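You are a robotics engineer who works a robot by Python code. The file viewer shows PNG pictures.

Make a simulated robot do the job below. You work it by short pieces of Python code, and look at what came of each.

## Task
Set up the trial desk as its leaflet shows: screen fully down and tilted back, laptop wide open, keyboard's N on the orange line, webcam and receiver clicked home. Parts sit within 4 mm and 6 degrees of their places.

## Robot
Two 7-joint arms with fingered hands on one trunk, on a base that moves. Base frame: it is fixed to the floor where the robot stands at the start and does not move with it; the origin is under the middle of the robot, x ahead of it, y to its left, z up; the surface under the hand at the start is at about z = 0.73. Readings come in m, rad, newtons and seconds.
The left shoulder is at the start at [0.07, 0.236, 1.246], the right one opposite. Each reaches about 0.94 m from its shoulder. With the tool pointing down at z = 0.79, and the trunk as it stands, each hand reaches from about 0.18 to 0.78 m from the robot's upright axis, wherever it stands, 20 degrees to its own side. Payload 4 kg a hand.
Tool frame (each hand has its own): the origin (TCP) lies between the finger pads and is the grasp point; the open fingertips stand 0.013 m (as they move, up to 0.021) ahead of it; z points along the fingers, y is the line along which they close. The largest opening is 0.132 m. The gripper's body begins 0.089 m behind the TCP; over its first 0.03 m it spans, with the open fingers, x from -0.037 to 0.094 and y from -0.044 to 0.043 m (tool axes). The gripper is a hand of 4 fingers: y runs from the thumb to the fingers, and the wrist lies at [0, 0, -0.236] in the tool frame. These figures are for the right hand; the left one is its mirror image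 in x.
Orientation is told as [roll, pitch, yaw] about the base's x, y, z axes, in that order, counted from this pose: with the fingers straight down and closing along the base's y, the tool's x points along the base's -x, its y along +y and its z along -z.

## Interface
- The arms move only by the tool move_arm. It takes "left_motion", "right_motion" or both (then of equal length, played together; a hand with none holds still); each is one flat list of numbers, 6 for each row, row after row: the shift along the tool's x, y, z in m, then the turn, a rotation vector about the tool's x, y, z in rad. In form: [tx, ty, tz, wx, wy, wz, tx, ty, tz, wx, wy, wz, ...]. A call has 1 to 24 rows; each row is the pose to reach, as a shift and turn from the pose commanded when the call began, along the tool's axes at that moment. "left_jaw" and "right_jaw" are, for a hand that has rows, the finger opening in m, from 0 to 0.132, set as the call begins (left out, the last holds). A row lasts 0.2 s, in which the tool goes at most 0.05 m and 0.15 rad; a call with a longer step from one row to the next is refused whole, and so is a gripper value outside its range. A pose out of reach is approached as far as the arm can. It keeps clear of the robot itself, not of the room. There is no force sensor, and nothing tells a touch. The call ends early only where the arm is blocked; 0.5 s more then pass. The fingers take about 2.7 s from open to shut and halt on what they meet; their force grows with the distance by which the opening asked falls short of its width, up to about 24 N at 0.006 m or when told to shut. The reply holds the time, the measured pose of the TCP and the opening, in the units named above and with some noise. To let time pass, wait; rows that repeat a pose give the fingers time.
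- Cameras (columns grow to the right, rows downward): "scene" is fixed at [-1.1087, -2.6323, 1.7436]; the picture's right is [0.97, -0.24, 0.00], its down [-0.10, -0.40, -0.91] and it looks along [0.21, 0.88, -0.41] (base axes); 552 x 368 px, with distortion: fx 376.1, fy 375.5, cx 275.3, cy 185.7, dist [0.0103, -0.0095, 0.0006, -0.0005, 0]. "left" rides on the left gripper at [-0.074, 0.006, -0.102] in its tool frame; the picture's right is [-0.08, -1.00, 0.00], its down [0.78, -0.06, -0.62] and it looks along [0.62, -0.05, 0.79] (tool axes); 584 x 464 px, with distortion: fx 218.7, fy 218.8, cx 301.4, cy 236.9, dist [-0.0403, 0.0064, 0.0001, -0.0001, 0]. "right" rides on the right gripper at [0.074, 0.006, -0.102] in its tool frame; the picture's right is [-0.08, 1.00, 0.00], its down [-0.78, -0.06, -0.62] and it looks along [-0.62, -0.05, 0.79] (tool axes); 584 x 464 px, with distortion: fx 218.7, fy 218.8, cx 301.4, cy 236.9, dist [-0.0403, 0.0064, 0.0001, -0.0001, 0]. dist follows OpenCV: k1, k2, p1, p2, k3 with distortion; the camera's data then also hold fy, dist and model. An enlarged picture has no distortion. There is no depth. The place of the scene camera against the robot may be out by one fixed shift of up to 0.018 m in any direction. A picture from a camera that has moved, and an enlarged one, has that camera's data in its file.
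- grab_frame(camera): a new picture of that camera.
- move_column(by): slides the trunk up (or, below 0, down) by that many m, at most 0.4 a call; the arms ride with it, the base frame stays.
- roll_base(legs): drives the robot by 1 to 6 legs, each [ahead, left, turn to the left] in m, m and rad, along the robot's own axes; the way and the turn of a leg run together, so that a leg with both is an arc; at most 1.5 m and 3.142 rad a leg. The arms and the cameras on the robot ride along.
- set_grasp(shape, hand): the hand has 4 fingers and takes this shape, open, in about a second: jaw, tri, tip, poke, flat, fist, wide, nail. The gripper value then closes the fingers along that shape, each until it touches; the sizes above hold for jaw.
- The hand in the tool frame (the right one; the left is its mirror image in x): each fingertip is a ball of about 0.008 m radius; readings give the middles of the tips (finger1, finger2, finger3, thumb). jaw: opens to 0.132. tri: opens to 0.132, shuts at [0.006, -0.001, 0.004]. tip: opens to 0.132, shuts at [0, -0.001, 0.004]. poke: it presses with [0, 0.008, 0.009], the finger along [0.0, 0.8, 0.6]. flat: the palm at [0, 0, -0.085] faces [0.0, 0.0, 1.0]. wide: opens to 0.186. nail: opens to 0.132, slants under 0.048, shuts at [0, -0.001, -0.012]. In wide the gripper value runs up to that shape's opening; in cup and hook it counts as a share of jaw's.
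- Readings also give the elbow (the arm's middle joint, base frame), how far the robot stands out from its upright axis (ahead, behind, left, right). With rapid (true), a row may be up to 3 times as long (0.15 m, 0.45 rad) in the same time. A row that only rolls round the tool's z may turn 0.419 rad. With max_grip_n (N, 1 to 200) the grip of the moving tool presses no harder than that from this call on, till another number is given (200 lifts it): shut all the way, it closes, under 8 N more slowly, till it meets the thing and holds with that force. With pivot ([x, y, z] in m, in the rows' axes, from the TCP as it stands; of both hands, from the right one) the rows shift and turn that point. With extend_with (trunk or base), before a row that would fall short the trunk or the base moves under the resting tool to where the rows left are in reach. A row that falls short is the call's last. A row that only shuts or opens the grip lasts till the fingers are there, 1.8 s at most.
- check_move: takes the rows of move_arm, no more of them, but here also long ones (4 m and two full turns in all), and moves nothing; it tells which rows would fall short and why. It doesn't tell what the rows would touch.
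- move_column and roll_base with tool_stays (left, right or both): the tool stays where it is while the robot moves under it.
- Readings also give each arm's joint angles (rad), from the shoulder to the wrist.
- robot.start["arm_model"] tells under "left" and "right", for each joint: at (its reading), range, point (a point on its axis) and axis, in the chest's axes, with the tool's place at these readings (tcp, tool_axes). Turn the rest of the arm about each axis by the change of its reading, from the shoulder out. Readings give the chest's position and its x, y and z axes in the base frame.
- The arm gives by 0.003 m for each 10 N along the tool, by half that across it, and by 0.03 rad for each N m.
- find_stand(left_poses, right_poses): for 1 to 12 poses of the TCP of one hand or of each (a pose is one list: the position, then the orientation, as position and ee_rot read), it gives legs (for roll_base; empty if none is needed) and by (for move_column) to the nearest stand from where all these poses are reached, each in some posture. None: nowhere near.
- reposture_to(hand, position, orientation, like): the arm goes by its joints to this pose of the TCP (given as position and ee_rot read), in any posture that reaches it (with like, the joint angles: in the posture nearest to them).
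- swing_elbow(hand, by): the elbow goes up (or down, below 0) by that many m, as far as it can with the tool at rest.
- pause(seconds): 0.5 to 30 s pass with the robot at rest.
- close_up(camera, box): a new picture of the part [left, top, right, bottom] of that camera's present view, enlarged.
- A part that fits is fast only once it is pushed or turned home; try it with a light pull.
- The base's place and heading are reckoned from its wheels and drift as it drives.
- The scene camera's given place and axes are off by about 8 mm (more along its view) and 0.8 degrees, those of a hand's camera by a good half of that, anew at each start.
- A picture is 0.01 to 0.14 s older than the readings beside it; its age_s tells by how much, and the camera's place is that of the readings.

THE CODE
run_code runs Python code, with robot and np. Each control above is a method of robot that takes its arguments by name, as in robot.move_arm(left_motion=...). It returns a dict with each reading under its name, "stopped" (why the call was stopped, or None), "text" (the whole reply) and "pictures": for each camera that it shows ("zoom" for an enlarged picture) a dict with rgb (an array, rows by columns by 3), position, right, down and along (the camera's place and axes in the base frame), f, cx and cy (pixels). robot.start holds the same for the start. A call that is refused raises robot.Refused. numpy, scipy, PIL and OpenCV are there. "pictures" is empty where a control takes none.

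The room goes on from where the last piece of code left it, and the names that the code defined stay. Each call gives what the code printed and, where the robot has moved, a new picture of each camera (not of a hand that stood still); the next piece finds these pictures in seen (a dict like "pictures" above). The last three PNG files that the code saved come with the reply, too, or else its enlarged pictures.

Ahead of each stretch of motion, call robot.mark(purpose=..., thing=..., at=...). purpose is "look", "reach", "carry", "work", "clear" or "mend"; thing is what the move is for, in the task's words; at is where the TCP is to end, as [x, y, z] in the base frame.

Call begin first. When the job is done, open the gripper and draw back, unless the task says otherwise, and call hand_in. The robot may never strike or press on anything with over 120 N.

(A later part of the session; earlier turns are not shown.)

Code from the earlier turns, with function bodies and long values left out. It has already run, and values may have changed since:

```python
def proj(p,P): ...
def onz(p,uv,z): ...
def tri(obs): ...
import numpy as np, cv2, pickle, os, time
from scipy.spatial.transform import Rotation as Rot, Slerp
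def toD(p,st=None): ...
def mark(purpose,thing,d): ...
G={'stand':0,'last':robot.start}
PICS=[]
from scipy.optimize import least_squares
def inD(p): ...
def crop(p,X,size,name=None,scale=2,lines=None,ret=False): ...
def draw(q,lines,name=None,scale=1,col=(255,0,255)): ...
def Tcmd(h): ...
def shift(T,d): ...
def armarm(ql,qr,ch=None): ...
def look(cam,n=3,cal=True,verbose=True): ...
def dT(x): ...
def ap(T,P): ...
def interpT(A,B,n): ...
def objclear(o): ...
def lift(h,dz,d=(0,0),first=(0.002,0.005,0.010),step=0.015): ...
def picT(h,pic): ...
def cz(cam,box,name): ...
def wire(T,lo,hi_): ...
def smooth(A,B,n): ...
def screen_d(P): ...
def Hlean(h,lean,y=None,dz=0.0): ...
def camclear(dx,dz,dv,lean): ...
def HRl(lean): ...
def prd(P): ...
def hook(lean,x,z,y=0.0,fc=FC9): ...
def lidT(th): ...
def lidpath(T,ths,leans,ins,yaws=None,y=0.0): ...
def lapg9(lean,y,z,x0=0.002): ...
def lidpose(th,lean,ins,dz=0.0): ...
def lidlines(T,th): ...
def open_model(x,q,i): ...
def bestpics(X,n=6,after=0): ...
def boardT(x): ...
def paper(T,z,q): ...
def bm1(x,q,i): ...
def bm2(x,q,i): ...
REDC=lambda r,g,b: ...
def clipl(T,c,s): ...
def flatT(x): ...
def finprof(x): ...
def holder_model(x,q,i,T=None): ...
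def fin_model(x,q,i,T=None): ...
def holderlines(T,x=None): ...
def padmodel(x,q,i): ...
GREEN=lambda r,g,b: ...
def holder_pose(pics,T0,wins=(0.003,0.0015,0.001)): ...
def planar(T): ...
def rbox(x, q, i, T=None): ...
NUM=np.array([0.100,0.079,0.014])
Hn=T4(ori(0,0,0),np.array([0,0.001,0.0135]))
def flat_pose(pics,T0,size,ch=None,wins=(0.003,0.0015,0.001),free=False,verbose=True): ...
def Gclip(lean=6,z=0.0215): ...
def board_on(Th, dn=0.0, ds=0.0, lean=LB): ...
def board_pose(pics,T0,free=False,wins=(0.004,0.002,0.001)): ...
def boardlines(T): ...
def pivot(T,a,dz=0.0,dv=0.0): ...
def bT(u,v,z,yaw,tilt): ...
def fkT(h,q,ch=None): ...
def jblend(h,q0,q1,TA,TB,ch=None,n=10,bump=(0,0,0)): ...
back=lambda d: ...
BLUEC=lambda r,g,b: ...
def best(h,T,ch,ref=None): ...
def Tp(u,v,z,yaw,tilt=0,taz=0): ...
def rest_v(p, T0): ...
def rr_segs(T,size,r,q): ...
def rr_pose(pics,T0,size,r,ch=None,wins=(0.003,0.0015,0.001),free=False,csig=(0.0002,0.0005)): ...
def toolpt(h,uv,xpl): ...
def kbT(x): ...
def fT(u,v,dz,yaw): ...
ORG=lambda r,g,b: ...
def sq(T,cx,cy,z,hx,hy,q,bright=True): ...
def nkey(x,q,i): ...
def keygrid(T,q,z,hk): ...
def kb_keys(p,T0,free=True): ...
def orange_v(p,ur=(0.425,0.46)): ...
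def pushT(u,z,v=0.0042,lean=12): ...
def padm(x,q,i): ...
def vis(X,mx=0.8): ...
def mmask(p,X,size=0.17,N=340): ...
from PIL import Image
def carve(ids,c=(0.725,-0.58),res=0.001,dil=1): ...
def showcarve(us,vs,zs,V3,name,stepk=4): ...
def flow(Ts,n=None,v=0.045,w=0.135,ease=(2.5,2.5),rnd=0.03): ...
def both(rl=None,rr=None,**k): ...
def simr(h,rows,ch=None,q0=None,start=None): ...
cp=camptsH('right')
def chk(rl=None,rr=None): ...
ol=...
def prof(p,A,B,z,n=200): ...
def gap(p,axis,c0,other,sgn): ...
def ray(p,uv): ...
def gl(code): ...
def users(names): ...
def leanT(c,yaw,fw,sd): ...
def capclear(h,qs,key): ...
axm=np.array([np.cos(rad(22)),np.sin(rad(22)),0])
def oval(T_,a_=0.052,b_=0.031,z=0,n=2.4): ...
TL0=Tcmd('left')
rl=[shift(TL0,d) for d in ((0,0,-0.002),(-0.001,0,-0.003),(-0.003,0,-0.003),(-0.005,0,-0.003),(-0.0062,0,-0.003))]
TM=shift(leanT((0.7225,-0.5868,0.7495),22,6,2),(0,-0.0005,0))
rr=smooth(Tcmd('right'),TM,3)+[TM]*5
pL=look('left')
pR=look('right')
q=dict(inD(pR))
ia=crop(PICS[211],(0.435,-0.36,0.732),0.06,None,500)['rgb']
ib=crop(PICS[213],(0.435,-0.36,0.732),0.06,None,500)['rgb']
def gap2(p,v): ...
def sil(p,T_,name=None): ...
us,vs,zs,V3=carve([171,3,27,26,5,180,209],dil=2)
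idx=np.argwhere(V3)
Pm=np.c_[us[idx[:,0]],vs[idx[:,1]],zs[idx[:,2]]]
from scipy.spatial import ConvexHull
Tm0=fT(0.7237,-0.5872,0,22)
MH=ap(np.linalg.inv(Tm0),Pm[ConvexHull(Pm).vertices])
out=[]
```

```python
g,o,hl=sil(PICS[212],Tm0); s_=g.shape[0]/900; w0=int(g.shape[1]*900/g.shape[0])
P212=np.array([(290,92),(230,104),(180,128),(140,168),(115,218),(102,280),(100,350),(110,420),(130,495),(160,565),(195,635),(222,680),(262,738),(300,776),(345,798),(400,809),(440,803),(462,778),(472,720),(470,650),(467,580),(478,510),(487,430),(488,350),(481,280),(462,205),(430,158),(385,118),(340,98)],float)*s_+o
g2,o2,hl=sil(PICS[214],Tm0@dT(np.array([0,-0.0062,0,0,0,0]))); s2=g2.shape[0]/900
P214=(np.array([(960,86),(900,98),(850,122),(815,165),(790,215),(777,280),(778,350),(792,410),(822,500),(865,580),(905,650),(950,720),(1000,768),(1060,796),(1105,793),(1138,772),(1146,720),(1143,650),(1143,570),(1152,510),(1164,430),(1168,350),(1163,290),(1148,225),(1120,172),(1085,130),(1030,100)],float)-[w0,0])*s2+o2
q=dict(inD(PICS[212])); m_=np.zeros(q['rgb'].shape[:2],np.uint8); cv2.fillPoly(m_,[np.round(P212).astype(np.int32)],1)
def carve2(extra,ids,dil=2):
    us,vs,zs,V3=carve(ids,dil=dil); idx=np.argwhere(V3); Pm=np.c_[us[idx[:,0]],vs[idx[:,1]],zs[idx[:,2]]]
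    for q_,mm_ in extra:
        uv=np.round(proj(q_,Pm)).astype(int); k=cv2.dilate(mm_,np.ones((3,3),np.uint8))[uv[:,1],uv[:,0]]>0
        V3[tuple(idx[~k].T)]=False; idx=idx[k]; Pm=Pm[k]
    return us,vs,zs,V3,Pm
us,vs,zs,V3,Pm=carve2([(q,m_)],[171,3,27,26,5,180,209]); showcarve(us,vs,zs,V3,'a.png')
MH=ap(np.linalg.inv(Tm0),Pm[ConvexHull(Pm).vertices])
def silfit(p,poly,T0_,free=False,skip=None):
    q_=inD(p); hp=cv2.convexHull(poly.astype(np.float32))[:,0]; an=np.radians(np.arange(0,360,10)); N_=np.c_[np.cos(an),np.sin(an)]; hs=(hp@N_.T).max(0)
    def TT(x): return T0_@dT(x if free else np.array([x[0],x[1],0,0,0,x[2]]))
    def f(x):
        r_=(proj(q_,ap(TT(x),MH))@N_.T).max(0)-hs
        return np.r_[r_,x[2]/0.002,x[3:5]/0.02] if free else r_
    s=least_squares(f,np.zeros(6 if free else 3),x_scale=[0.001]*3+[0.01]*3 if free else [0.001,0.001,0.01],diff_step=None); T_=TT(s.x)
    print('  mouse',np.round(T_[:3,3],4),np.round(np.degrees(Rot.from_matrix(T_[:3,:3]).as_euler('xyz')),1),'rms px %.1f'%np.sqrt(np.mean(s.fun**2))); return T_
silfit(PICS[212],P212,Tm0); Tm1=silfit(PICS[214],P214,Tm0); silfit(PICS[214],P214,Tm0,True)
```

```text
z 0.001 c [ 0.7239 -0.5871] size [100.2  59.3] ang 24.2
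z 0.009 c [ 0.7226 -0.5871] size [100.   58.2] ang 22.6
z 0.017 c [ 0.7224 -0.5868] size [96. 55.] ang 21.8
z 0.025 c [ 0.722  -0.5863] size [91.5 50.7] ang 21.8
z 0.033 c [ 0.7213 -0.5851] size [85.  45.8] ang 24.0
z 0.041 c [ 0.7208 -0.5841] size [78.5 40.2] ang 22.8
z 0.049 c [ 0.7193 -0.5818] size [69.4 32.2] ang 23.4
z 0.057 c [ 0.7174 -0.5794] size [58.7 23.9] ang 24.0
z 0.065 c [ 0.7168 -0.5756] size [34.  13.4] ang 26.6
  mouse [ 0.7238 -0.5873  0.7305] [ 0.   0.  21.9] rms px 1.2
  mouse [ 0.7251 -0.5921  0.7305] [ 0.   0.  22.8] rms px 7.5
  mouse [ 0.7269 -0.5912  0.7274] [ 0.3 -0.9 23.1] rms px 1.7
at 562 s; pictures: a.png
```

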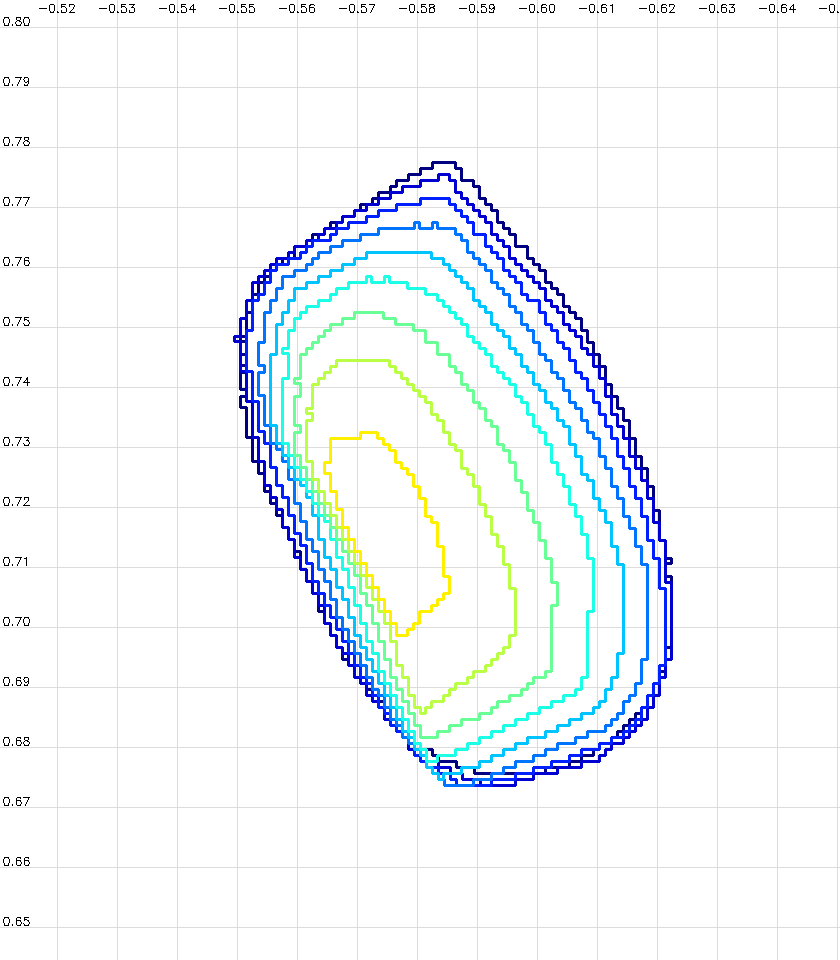

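```python
Hmo=np.linalg.inv(picT('right',PICS[214]))@fT(0.7256,-0.5918,0,23.0); print(np.round(Hmo,4))
print(np.round(Hn,4))
Tn1=flat_pose([PICS[207],PICS[211],PICS[213],PICS[210]],fT(0.522,-0.367,0,0),NUM)
L_=wire(Tn1,[-0.05,-0.0395,0],[0.05,0.0395,0.014])
ims=[]
for i in (207,211,210,203):
    o=crop(PICS[i],Tn1[:3,3]+[0,0,0.007],0.14,None,600); ims.append(np.asarray(draw(o,L_,None)) if False else None)
    im=np.ascontiguousarray(np.asarray(o['rgb']).astype(np.uint8))
    for l in L_: cv2.polylines(im,[np.round(proj(o,np.array(l))).astype(np.int32)],False,(255,0,255),1)
    ims[-1]=im
Image.fromarray(np.vstack([np.hstack(ims[:2]),np.hstack(ims[2:])])).save('a.png')
```

```text
[[-0.9948  0.0152 -0.1009  0.0007]
 [ 0.0187  0.9993 -0.0338 -0.0057]
 [ 0.1003 -0.0355 -0.9943  0.0187]
 [ 0.      0.      0.      1.    ]]
[[-1.      0.      0.      0.    ]
 [ 0.      1.      0.      0.001 ]
 [ 0.      0.     -1.      0.0135]
 [ 0.      0.      0.      1.    ]]
  pose [ 0.5208 -0.3668  0.7306] [ 0.55  0.   -0.27]
at 562 s; pictures: a.png
```

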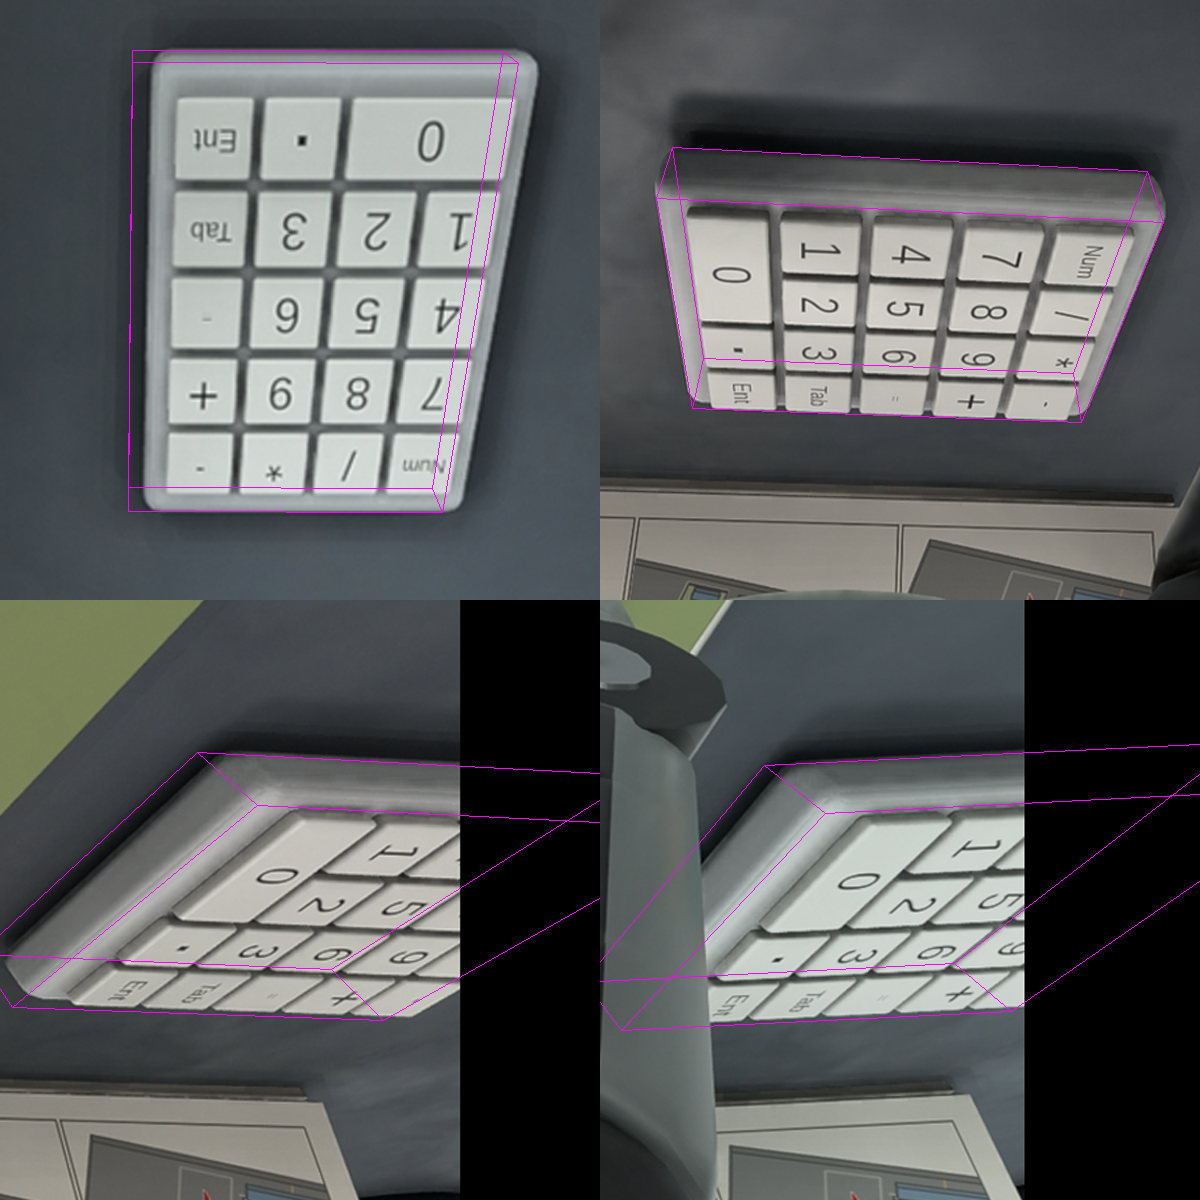

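```python
o1=crop(PICS[207],Tn1[:3,3]+[0,0,0.007],0.14,None,600); o2=crop(PICS[211],Tn1[:3,3]+[0,0,0.007],0.14,None,600)
pairs={'dot':((302,141),(738-600,350)),'plus':((203,396),(971-600,401)),'star':((274,473),(1064-600,362)),'minus':((200,468),(1044-600,403)),'zero':((430,142),(732-600,275)),'Num':((424,467),(1093-600,261))}
KP={}
for k_,(a_,b_) in pairs.items():
    X_,e_=tri([(o1,a_),(o2,b_)]); KP[k_]=X_; print(k_,np.round(X_,4),np.round(e_,4))
for pt in ((153,90),(146,480),(536,80),(465,490),(300,49),(300,512)): print(pt,np.round(onz(o1,pt,0.738),4))
for r_ in (0.003,0.005):
    Tn2=rr_pose([PICS[207],PICS[211],PICS[213]],fT(0.521,-0.3625,0,-0.3),np.array([0.101,0.080,0.013]),r_,None)
```

```text
dot [ 0.4848 -0.3708  0.7495] [0.0003 0.0003]
plus [ 0.5393 -0.3892  0.7493] [0.0002 0.0002]
star [ 0.5585 -0.3712  0.7493] [0.0001 0.0001]
minus [ 0.5571 -0.3892  0.7492] [0. 0.]
zero [ 0.4851 -0.3441  0.7495] [0.0003 0.0003]
Num [ 0.5573 -0.335   0.7493] [0.0003 0.0003]
(153, 90) [ 0.4769 -0.4016  0.738 ]
(146, 480) [ 0.5652 -0.402   0.738 ]
(536, 80) [ 0.4754 -0.3209  0.738 ]
(465, 490) [ 0.5683 -0.3209  0.738 ]
(300, 49) [ 0.4694 -0.3711  0.738 ]
(300, 512) [ 0.5742 -0.3623  0.738 ]
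  pose [ 0.5203 -0.3623  0.7309] [-0.01  0.02 -0.31]
  pose [ 0.52   -0.3628  0.7318] [ 0.06  0.01 -0.3 ]
at 562 s; pictures: none, as the robot has not moved
```

```python
Tn=fT(0.5212,-0.3621,0,-0.2)
TNg=Tp(0.5222,-0.3621,0.7445,89.8)
TL0=Tcmd('left')
rl=flow([TL0,shift(TL0,(0.012,-0.004,0.005)),shift(TNg,(0,0.01,0.004)),TNg],n=7,v=0.025,ease=(1.5,2),rnd=0.005)
TR0=Tcmd('right'); rr=[shift(TR0,s_*axm+[0,0,z]) for s_,z in ((0,0.002),(0,0.005),(0.001,0.010),(0.006,0.018),(0.016,0.03),(0.027,0.042),(0.033,0.05))]
print([np.round(T_[:3,3],3).tolist() for T_ in rl]); ql=simr('left',rl); qr=simr('right',rr); print(min(armarm(a_,b_) for a_,b_ in zip(ql,qr))); print([objclear(ap(T_,cp))['leaflet'] for T_ in rr]); chk(rl,rr)
```

```text
[[0.513, -0.283, 0.747], [0.52, -0.293, 0.749], [0.521, -0.311, 0.749], [0.521, -0.328, 0.749], [0.522, -0.345, 0.749], [0.522, -0.358, 0.746], [0.522, -0.362, 0.744]]
left rows 7 worst 0.0000 margin 0.25 [ 1.19 -0.11 -1.8   1.06 -1.22 -0.24 -0.39] elbow [ 0.43 -0.11  1.16]
  clearance {'screen': (0.105, 'hand'), 'leaflet': (0.107, 'box'), 'numpad': (0.074, 'hand'), 'board': (0.112, 'cam'), 'desk': (0.095, 'hand')}
right rows 7 worst 0.0000 margin 0.34 [ 1.32  0.24 -1.84  0.38 -1.11  0.18 -0.16] elbow [ 0.45 -0.57  1.2 ]
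  clearance {'leaflet': (0.033, 'cam'), 'wall': (0.034, 'box'), 'desk': (0.094, 'cam')}
(0.146, 'fore', 'fore')
[0.04, 0.038, 0.034, 0.029, 0.027, 0.027, 0.025]
every row is in reach
left fingertips at the last pose, as now bent (base frame): [[0.523, -0.207, 0.739], [0.529, -0.23, 0.74], [0.534, -0.252, 0.739], [0.663, -0.196, 0.742]]
right fingertips at the last pose, as now bent (base frame): [[0.836, -0.354, 0.791], [0.854, -0.338, 0.793], [0.872, -0.324, 0.796], [0.894, -0.393, 0.797]]
at 562 s; pictures: scene
```

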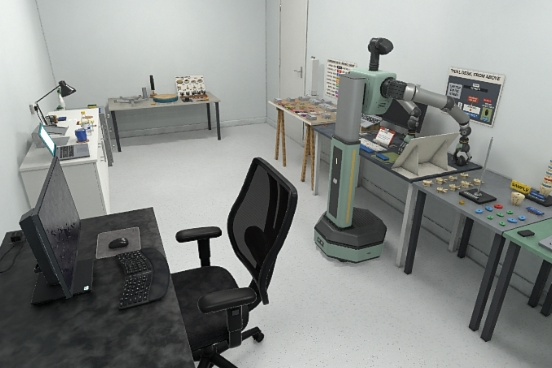

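```python
mark('carry','mouse',(0.364,-0.2815,0.754))
r=both(rl,rr,force=14)
pL=look('left'); pR=look('right')
print(np.round(G['last']['right_fingertips'],4))
Image.fromarray(pL['rgb']).resize((1176,934)).save('a.png')
def showmouse(p,T_,name):
    g,o,hl=sil(p,T_); g=np.ascontiguousarray(g); cv2.polylines(g,[hl.astype(np.int32)],True,(255,0,255),1); s_=900/g.shape[0]; Image.fromarray(cv2.resize(g,None,fx=s_,fy=s_)).save(name); return o,1/s_
showmouse(pR,picT('right',pR)@Hmo,'b.png')
```

```text
left t=564.7 desk=[ 0.5226 -0.3618  0.7448] err_mm=[0.3 0.4 0.3] err_mrad=[ 2. -3.  0.] grip=0.1197 j=[ 1.33 -0.17 -2.06  1.13 -1.07 -0.04 -0.22] elbow=[ 0.44 -0.13  1.2 ]
right t=564.7 desk=[ 0.7529 -0.5743  0.7981] err_mm=[-0.4  0.6 -1.4] err_mrad=[3. 2. 3.] grip=0.0436 j=[ 1.42  0.29 -2.16  0.62 -0.94  0.36  0.13] elbow=[ 0.45 -0.59  1.22]
pic 215 left n 3 ['padu1'] e [ 0.1  0.2  0.1 -0.3  0.   0.2] stand [247.5   0.    9.9] z 0.7311
pic 216 right n 0 [] e [0. 0. 0. 0. 0. 0.] stand [247.5   0.    9.9] z 0.7311
[[ 0.0232  0.0246  0.0053]
 [ 0.0001  0.0286  0.0052]
 [-0.0223  0.0264  0.005 ]
 [ 0.0003 -0.0352  0.0032]]
at 565 s; pictures: scene, right, left, z.png, a.png, b.png
```

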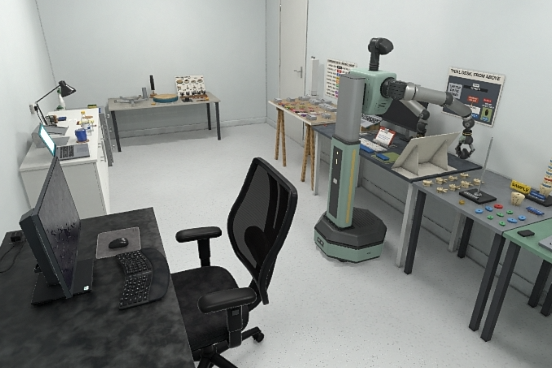

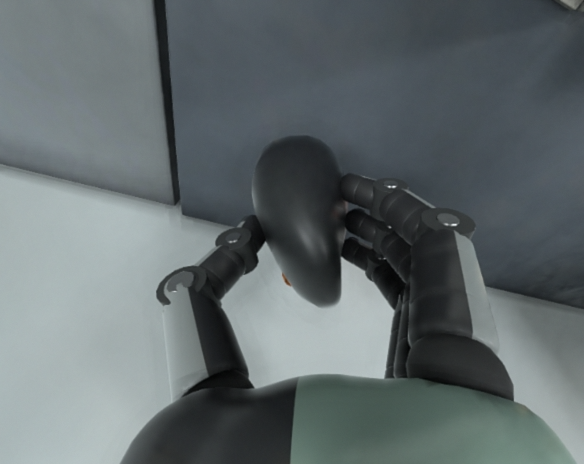

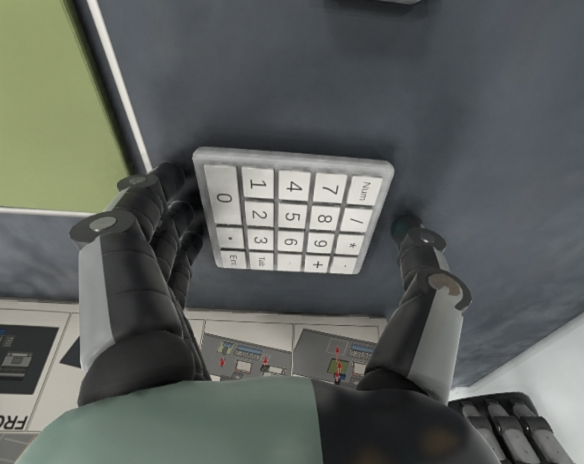

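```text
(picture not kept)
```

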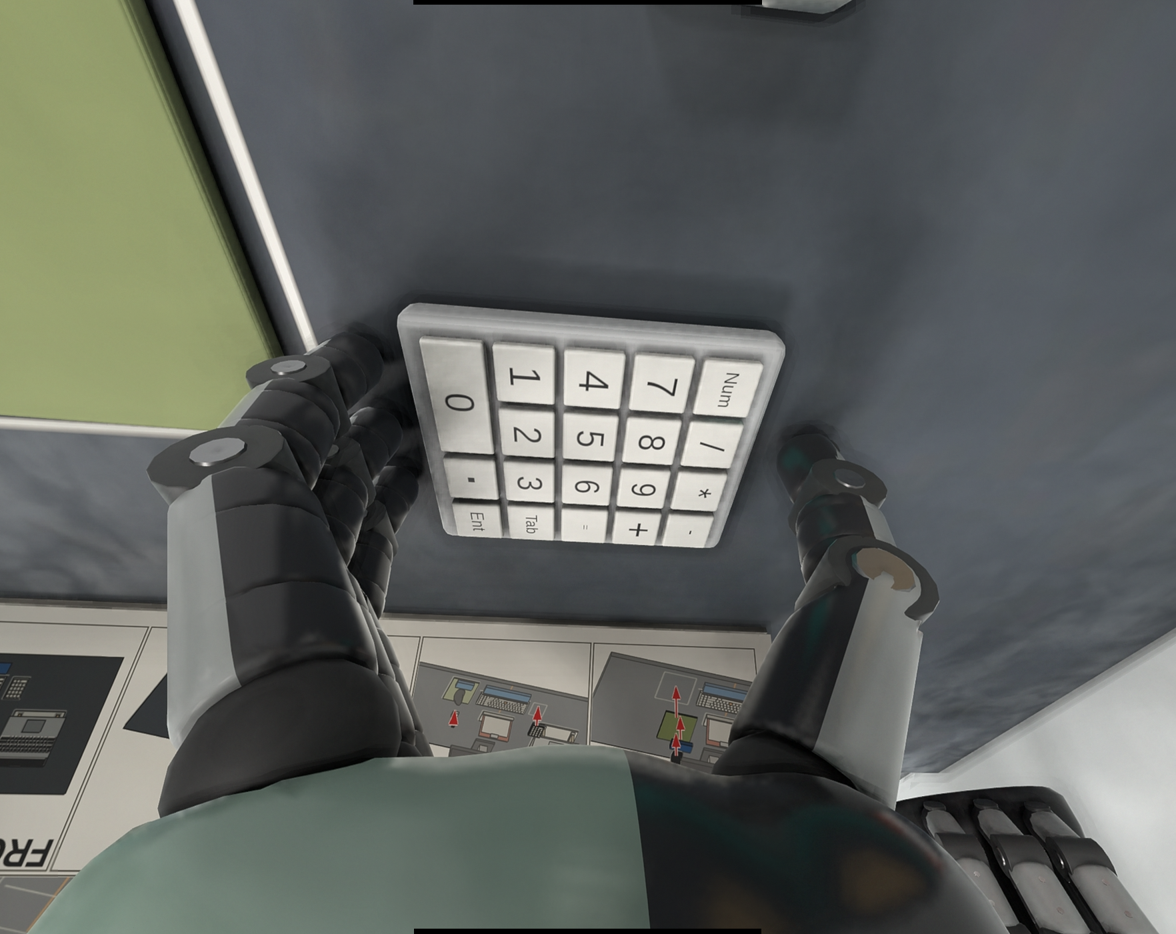

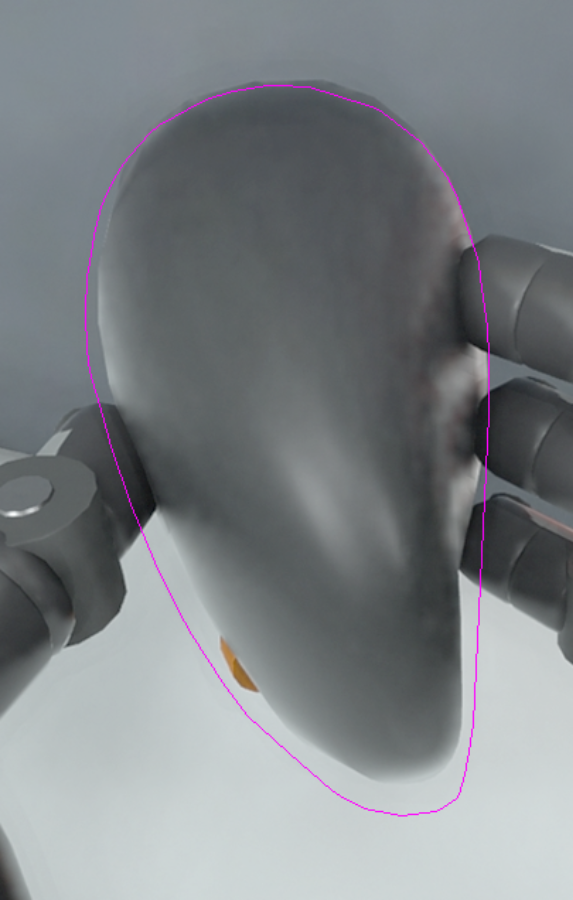

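```python
o,s_=showmouse(pR,picT('right',pR)@Hmo,'b.png')
P216=np.array([(300,80),(250,84),(195,100),(152,133),(120,185),(102,245),(98,305),(106,365),(122,412),(158,510),(190,575),(222,640),(262,698),(300,735),(375,778),(420,780),(452,764),(461,720),(461,640),(459,570),(472,500),(484,430),(486,360),(478,280),(462,205),(432,145),(385,103),(345,84)],float)*s_+o
Tm2=silfit(pR,P216,picT('right',pR)@Hmo,True)
H2=np.linalg.inv(picT('right',pR))@Tm2; print(np.round(H2,4))
Tm1f=silfit(PICS[214],P214,Tm0,True); print(np.round(np.linalg.inv(picT('right',PICS[214]))@Tm1f,4))
tips=np.array(G['last']['right_fingertips']); print(np.round(ap(np.linalg.inv(H2),tips),4))
cz('scene',[440,125,490,170],'a.png')
```

```text
mouse [ 0.7562 -0.5779  0.7768] [ 0.5 -0.8 23. ] rms px 1.6
[[-0.9958  0.0158 -0.0901  0.0001]
 [ 0.0197  0.9989 -0.0422 -0.0049]
 [ 0.0893 -0.0438 -0.995   0.0242]
 [ 0.      0.      0.      1.    ]]
  mouse [ 0.7268 -0.5912  0.7274] [ 0.3 -0.9 23.1] rms px 1.7
[[-0.9963  0.0161 -0.0849 -0.0004]
 [ 0.0195  0.999  -0.0398 -0.0055]
 [ 0.0842 -0.0413 -0.9956  0.0219]
 [ 0.      0.      0.      1.    ]]
[[-0.0241  0.0307  0.0154]
 [-0.0011  0.0343  0.0174]
 [ 0.0212  0.0318  0.0198]
 [-0.0027 -0.0293  0.0221]]
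at 565 s; pictures: b.png, a.png
```

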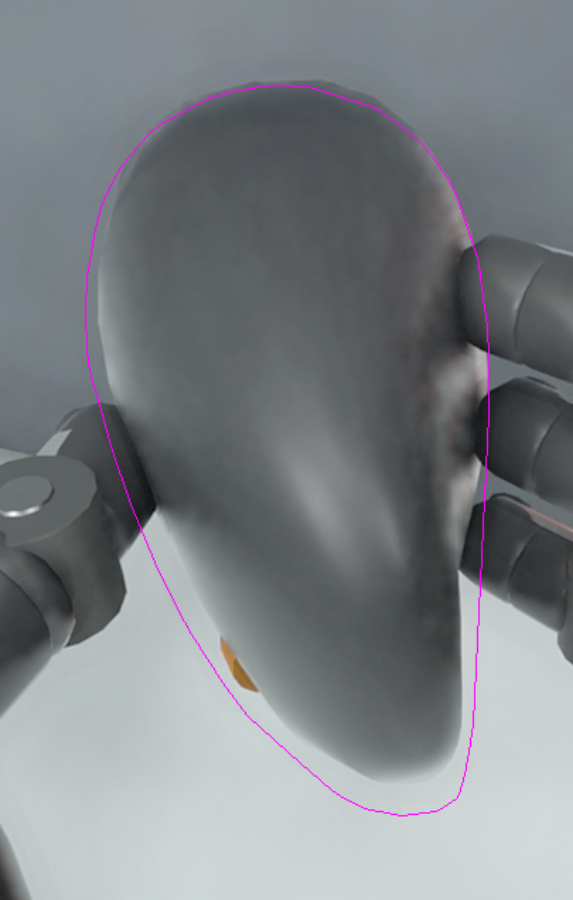

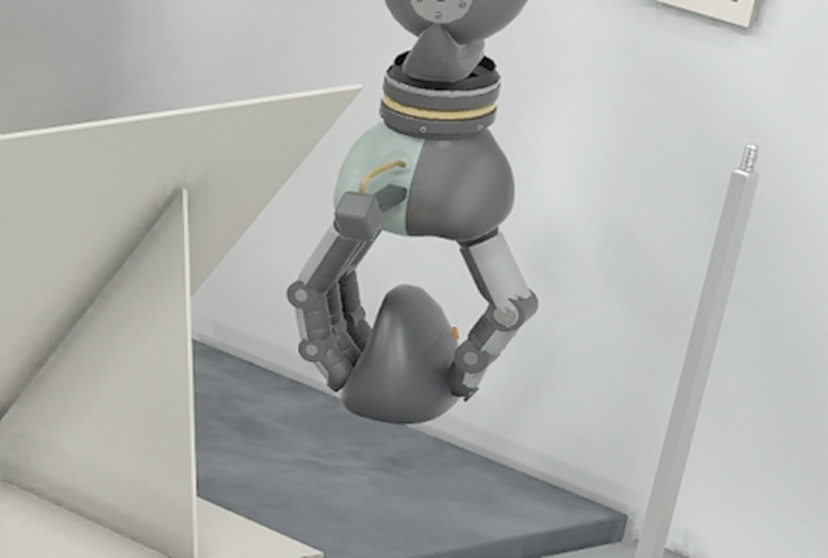

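```python
TR0=Tcmd('right')
rr=flow([TR0,shift(TR0,(0.0,0.05,0.0)),shift(TR0,(-0.015,0.095,-0.005))],n=6,v=0.03,ease=(2,2),rnd=0.01)
rl=[Tcmd('left')]*6
qr=simr('right',rr); qL=np.array(G['last']['left_joint angles']); print(min(armarm(qL,b_) for b_ in qr)); print([objclear(ap(T_,cp))['leaflet'] for T_ in rr])
ok=min(armarm(qL,b_) for b_ in qr)[0]>0.04 and min(objclear(ap(T_,cp))['leaflet'] for T_ in rr)>0.015
if ok:
    r=both(rl,rr,lj=0.0,force=14)
    pL=look('left'); pR=look('right'); print(np.round(G['last']['right_fingertips'],4)); print(np.round(G['last']['left_fingertips'],4))
    Image.fromarray(pL['rgb']).resize((1176,934)).save('a.png'); showmouse(pR,picT('right',pR)@H2,'b.png')
```

```text
right rows 6 worst 0.0000 margin 0.31 [ 1.29  0.22 -1.67  0.6  -1.15 -0.06 -0.  ] elbow [ 0.45 -0.56  1.19]
  clearance {'leaflet': (0.031, 'cam'), 'wall': (0.034, 'box')}
(0.1, 'fore', 'fore')
[0.023, 0.02, 0.028, 0.034, 0.042, 0.045]
left t=567.0 desk=[ 0.5224 -0.3618  0.7447] err_mm=[0.2 0.4 0.2] err_mrad=[ 2. -5.  0.] grip=0.0933 j=[ 1.33 -0.17 -2.06  1.13 -1.06 -0.04 -0.22] elbow=[ 0.44 -0.13  1.2 ]
right t=567.0 desk=[ 0.7389 -0.4799  0.794 ] err_mm=[ 0.8  0.2 -0.5] err_mrad=[3. 2. 3.] grip=0.0436 j=[ 1.42  0.22 -2.07  0.75 -0.98  0.21  0.27] elbow=[ 0.45 -0.56  1.23]
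pic 217 left n 3 ['padu1'] e [ 0.1  0.1  0.1 -0.2  0.   0.1] stand [247.5   0.1   9.9] z 0.7311
pic 218 right n 0 [] e [0. 0. 0. 0. 0. 0.] stand [247.5   0.1   9.9] z 0.7311
[[ 0.0232  0.0246  0.0053]
 [ 0.0001  0.0286  0.0052]
 [-0.0223  0.0264  0.005 ]
 [ 0.0003 -0.0352  0.0032]]
[[-0.0227  0.0539  0.0047]
 [ 0.0004  0.0541  0.0047]
 [ 0.0231  0.0543  0.0044]
 [-0.0009 -0.0603  0.004 ]]
at 567 s; pictures: scene, right, left, z.png, a.png, b.png
```

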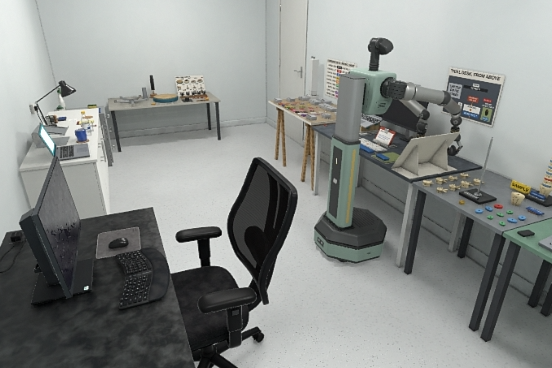

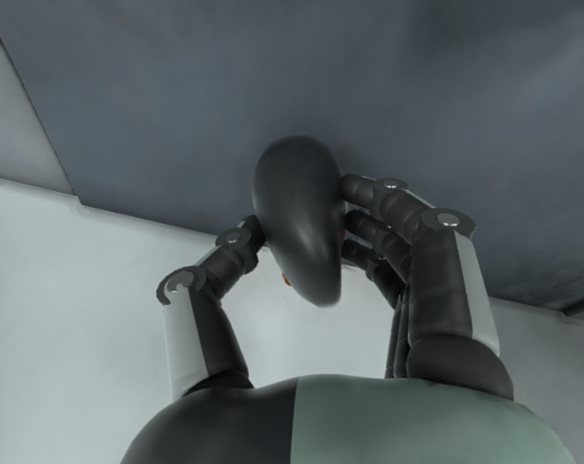

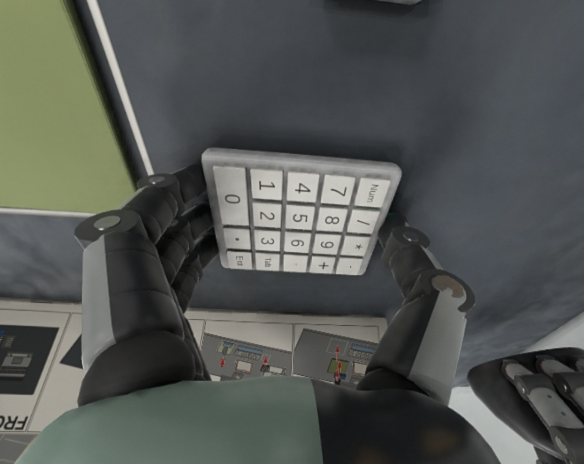

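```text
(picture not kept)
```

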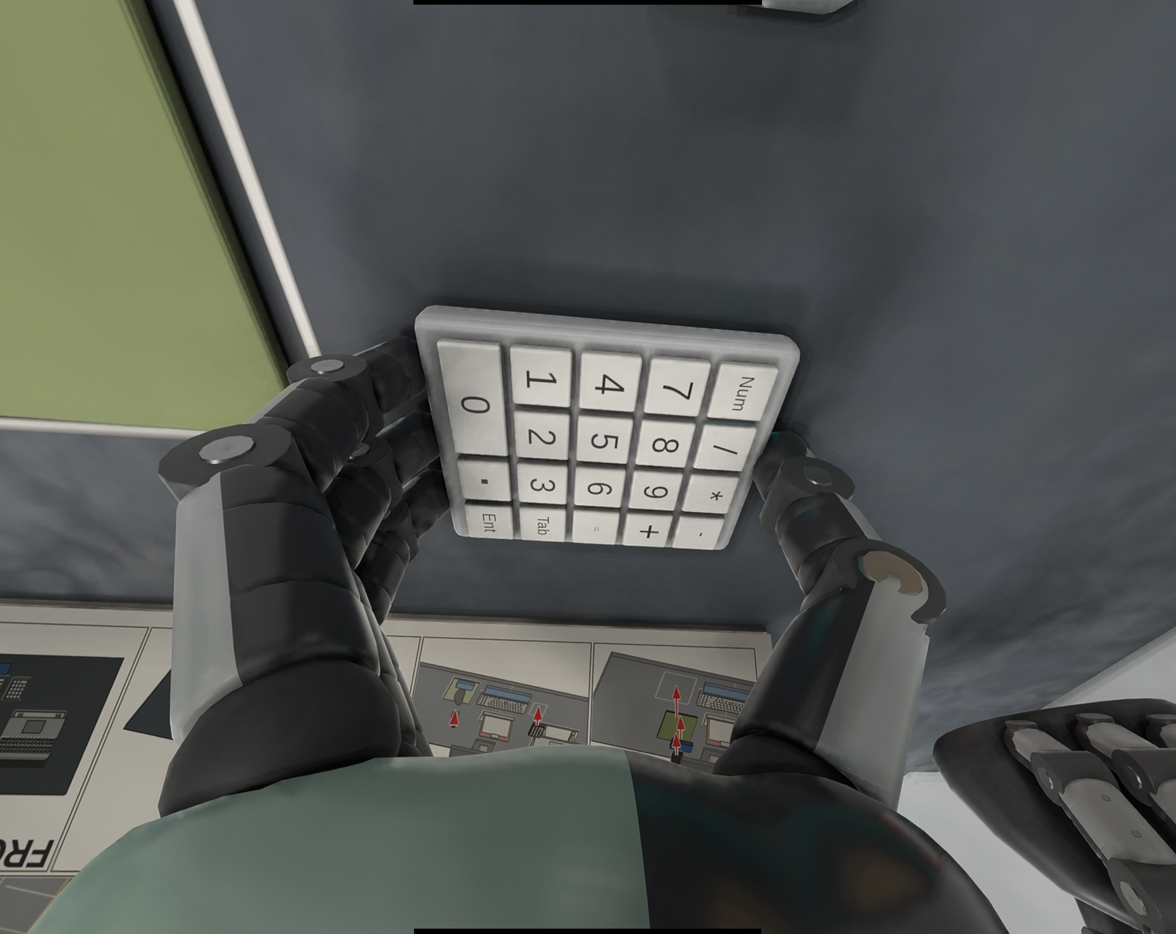

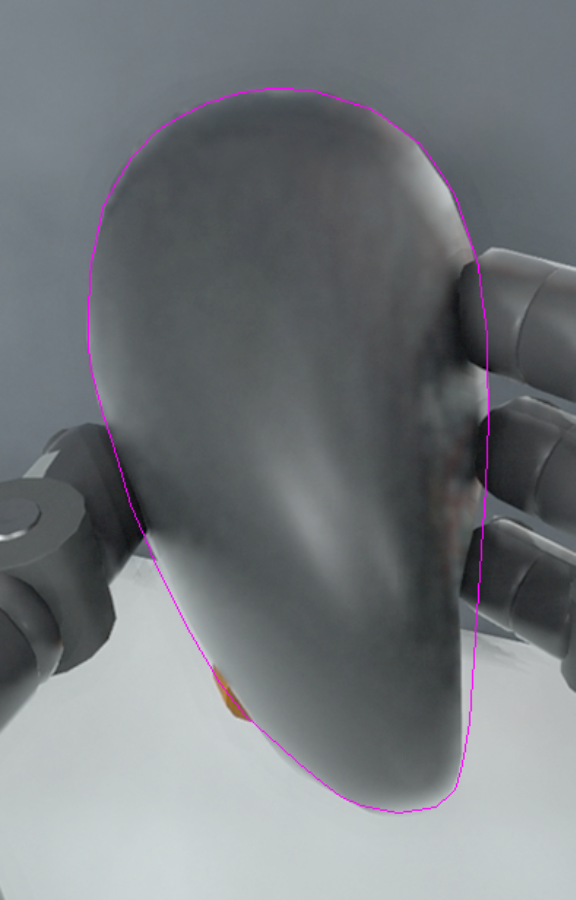

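```python
H3=Hmo.copy(); H3[:3,3]+=H2[:3,3]-(np.linalg.inv(picT('right',PICS[214]))@Tm1f)[:3,3]; print(np.round(H3,4))
Tmg=fT(0.3628,-0.2818,0.0046,-0.6)
TRg=shift(Tmg,(0,0,0.007))@np.linalg.inv(H3); print(np.round(TRg,4))
l1=lift('left',0.010)
rl=l1+flow([l1[-1],shift(l1[-1],(-0.01,0.01,0.035)),Tp(0.40,-0.19,0.83,90),Tp(0.364,0.08,0.85,90)],n=15,ease=(1.5,2.5))
TR0=Tcmd('right'); Tmid=interpT(TR0,TRg,0.45) if False else smooth(TR0,TRg,2)[0]; Tmid[:3,3]=(0.55,-0.37,0.80)
rr=[TR0]*4+flow([TR0,Tmid,shift(TRg,(0.02,-0.01,0.025)),TRg],n=15)
n=max(len(rl),len(rr)); rl+=[rl[-1]]*(n-len(rl)); ql=simr('left',rl); qr=simr('right',rr); print([armarm(a_,b_)[0] for a_,b_ in zip(ql,qr)]); print(min(objclear(ap(T_,cp))['leaflet'] for T_ in rr)); chk(rl,rr)
```

```text
[[-0.9948  0.0152 -0.1009  0.0012]
 [ 0.0187  0.9993 -0.0338 -0.0051]
 [ 0.1003 -0.0355 -0.9943  0.0209]
 [ 0.      0.      0.      1.    ]]
[[-0.9946  0.0292  0.0999  0.362 ]
 [ 0.0257  0.999  -0.0365 -0.276 ]
 [-0.1009 -0.0338 -0.9943  0.7629]
 [ 0.      0.      0.      1.    ]]
left rows 19 worst 0.0000 margin 0.21 [ 1.14  1.4  -1.61  2.27 -1.25 -0.35 -0.75] elbow [0.2  0.29 1.25]
  clearance {'leaflet': (0.108, 'box'), 'numpad': (0.077, 'hand'), 'desk': (0.097, 'hand')}
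right rows 19 worst 0.0000 margin 0.22 [ 1.28  0.04 -2.05  1.88 -1.25 -0.51  1.88] elbow [ 0.45 -0.5   1.18]
  clearance {'leaflet': (0.045, 'cam'), 'wall': (0.049, 'box'), 'desk': (0.106, 'cam')}
[0.096, 0.097, 0.096, 0.096, 0.111, 0.142, 0.162, 0.166, 0.171, 0.176, 0.177, 0.181, 0.189, 0.202, 0.219, 0.236, 0.245, 0.244, 0.241]
0.045
every row is in reach
left fingertips at the last pose, as now bent (base frame): [[0.275, 0.186, 0.845], [0.281, 0.163, 0.845], [0.287, 0.141, 0.845], [0.391, 0.191, 0.846]]
right fingertips at the last pose, as now bent (base frame): [[0.392, -0.15, 0.754], [0.413, -0.141, 0.757], [0.436, -0.138, 0.759], [0.426, -0.203, 0.761]]
at 567 s; pictures: scene
```

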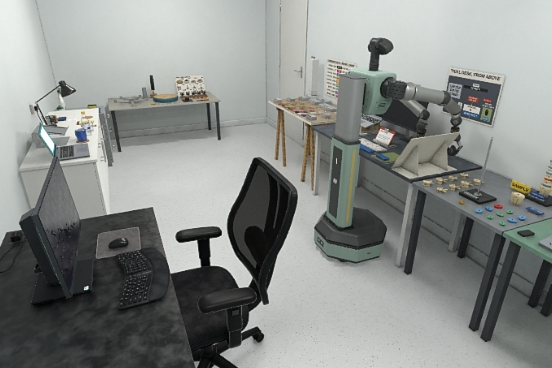

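```python
mark('carry','mouse',(0.362,-0.276,0.756))
r=both(rl,rr)
pL=look('left'); pR=look('right'); print(np.round(G['last']['right_fingertips'],4))
Tm3=picT('right',pR)@H3; print(np.round(Tm3[:3,3],4),np.round(np.degrees(Rot.from_matrix(Tm3[:3,:3]).as_euler('xyz')),1))
q=dict(inD(pR)); q['rgb']=np.clip((pR['rgb']/255.)**0.7*255,0,255).astype(np.uint8)
draw(q,[oval(Tm3,0.05,0.03)]+ol,'b.png'); draw(inD(pL),[oval(Tm3,0.05,0.03)]+ol,'a.png')
```

```text
left t=571.9 desk=[0.3644 0.0805 0.8507] err_mm=[0.2 0.6 0.7] err_mrad=[ 1. -1. -4.] grip=0.0932 j=[ 1.57  1.35 -2.1   2.28 -1.16 -0.34 -0.71] elbow=[0.22 0.29 1.28]
right t=571.9 desk=[ 0.3613 -0.2758  0.7617] err_mm=[-0.8  0.  -1.2] err_mrad=[-2.  7.  1.] grip=0.0436 j=[ 1.3   0.04 -2.08  1.88 -1.22 -0.5   1.87] elbow=[ 0.44 -0.5   1.19]
pic 219 left n 14 ['holdu0', 'holdv1', 'padu1', 'padv1'] e [-0.1  0.2  0.4 -0.2 -0.4 -0.5] stand [247.3   0.1  10.1] z 0.7311
pic 220 right n 7 ['holdu0', 'holdv0', 'padv0'] e [-0.6  0.7  0.6 -0.3 -0.4 -0.2] stand [247.1   0.2  10.3] z 0.7311
[[ 0.0232  0.0246  0.0053]
 [-0.0004  0.0278  0.0052]
 [-0.0223  0.0264  0.005 ]
 [ 0.0003 -0.0352  0.0032]]
[ 0.3612 -0.2815  0.7432] [-0.2  0.4 -0.7]
at 572 s; pictures: scene, right, left, z.png, b.png, a.png
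```

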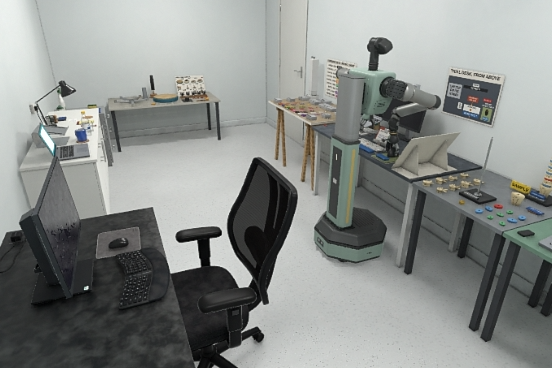

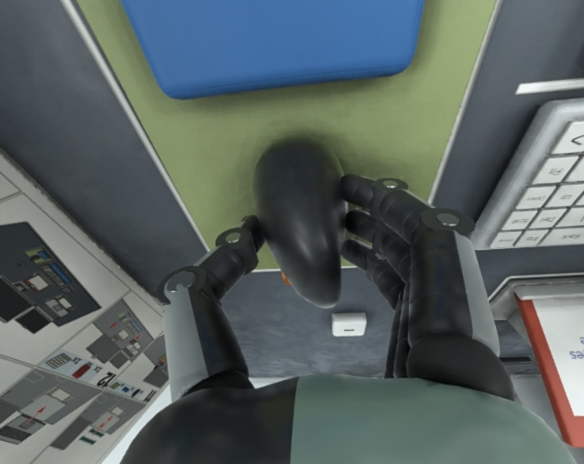

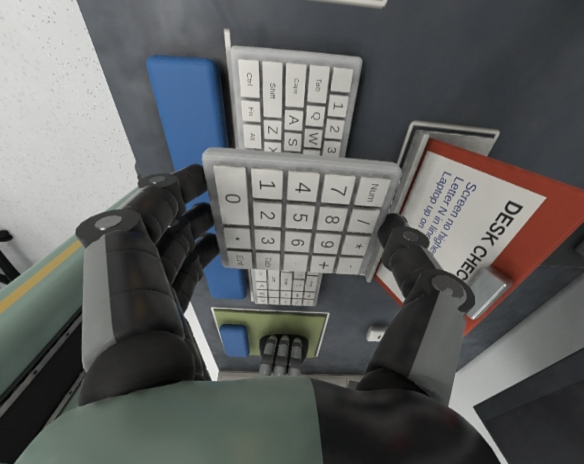

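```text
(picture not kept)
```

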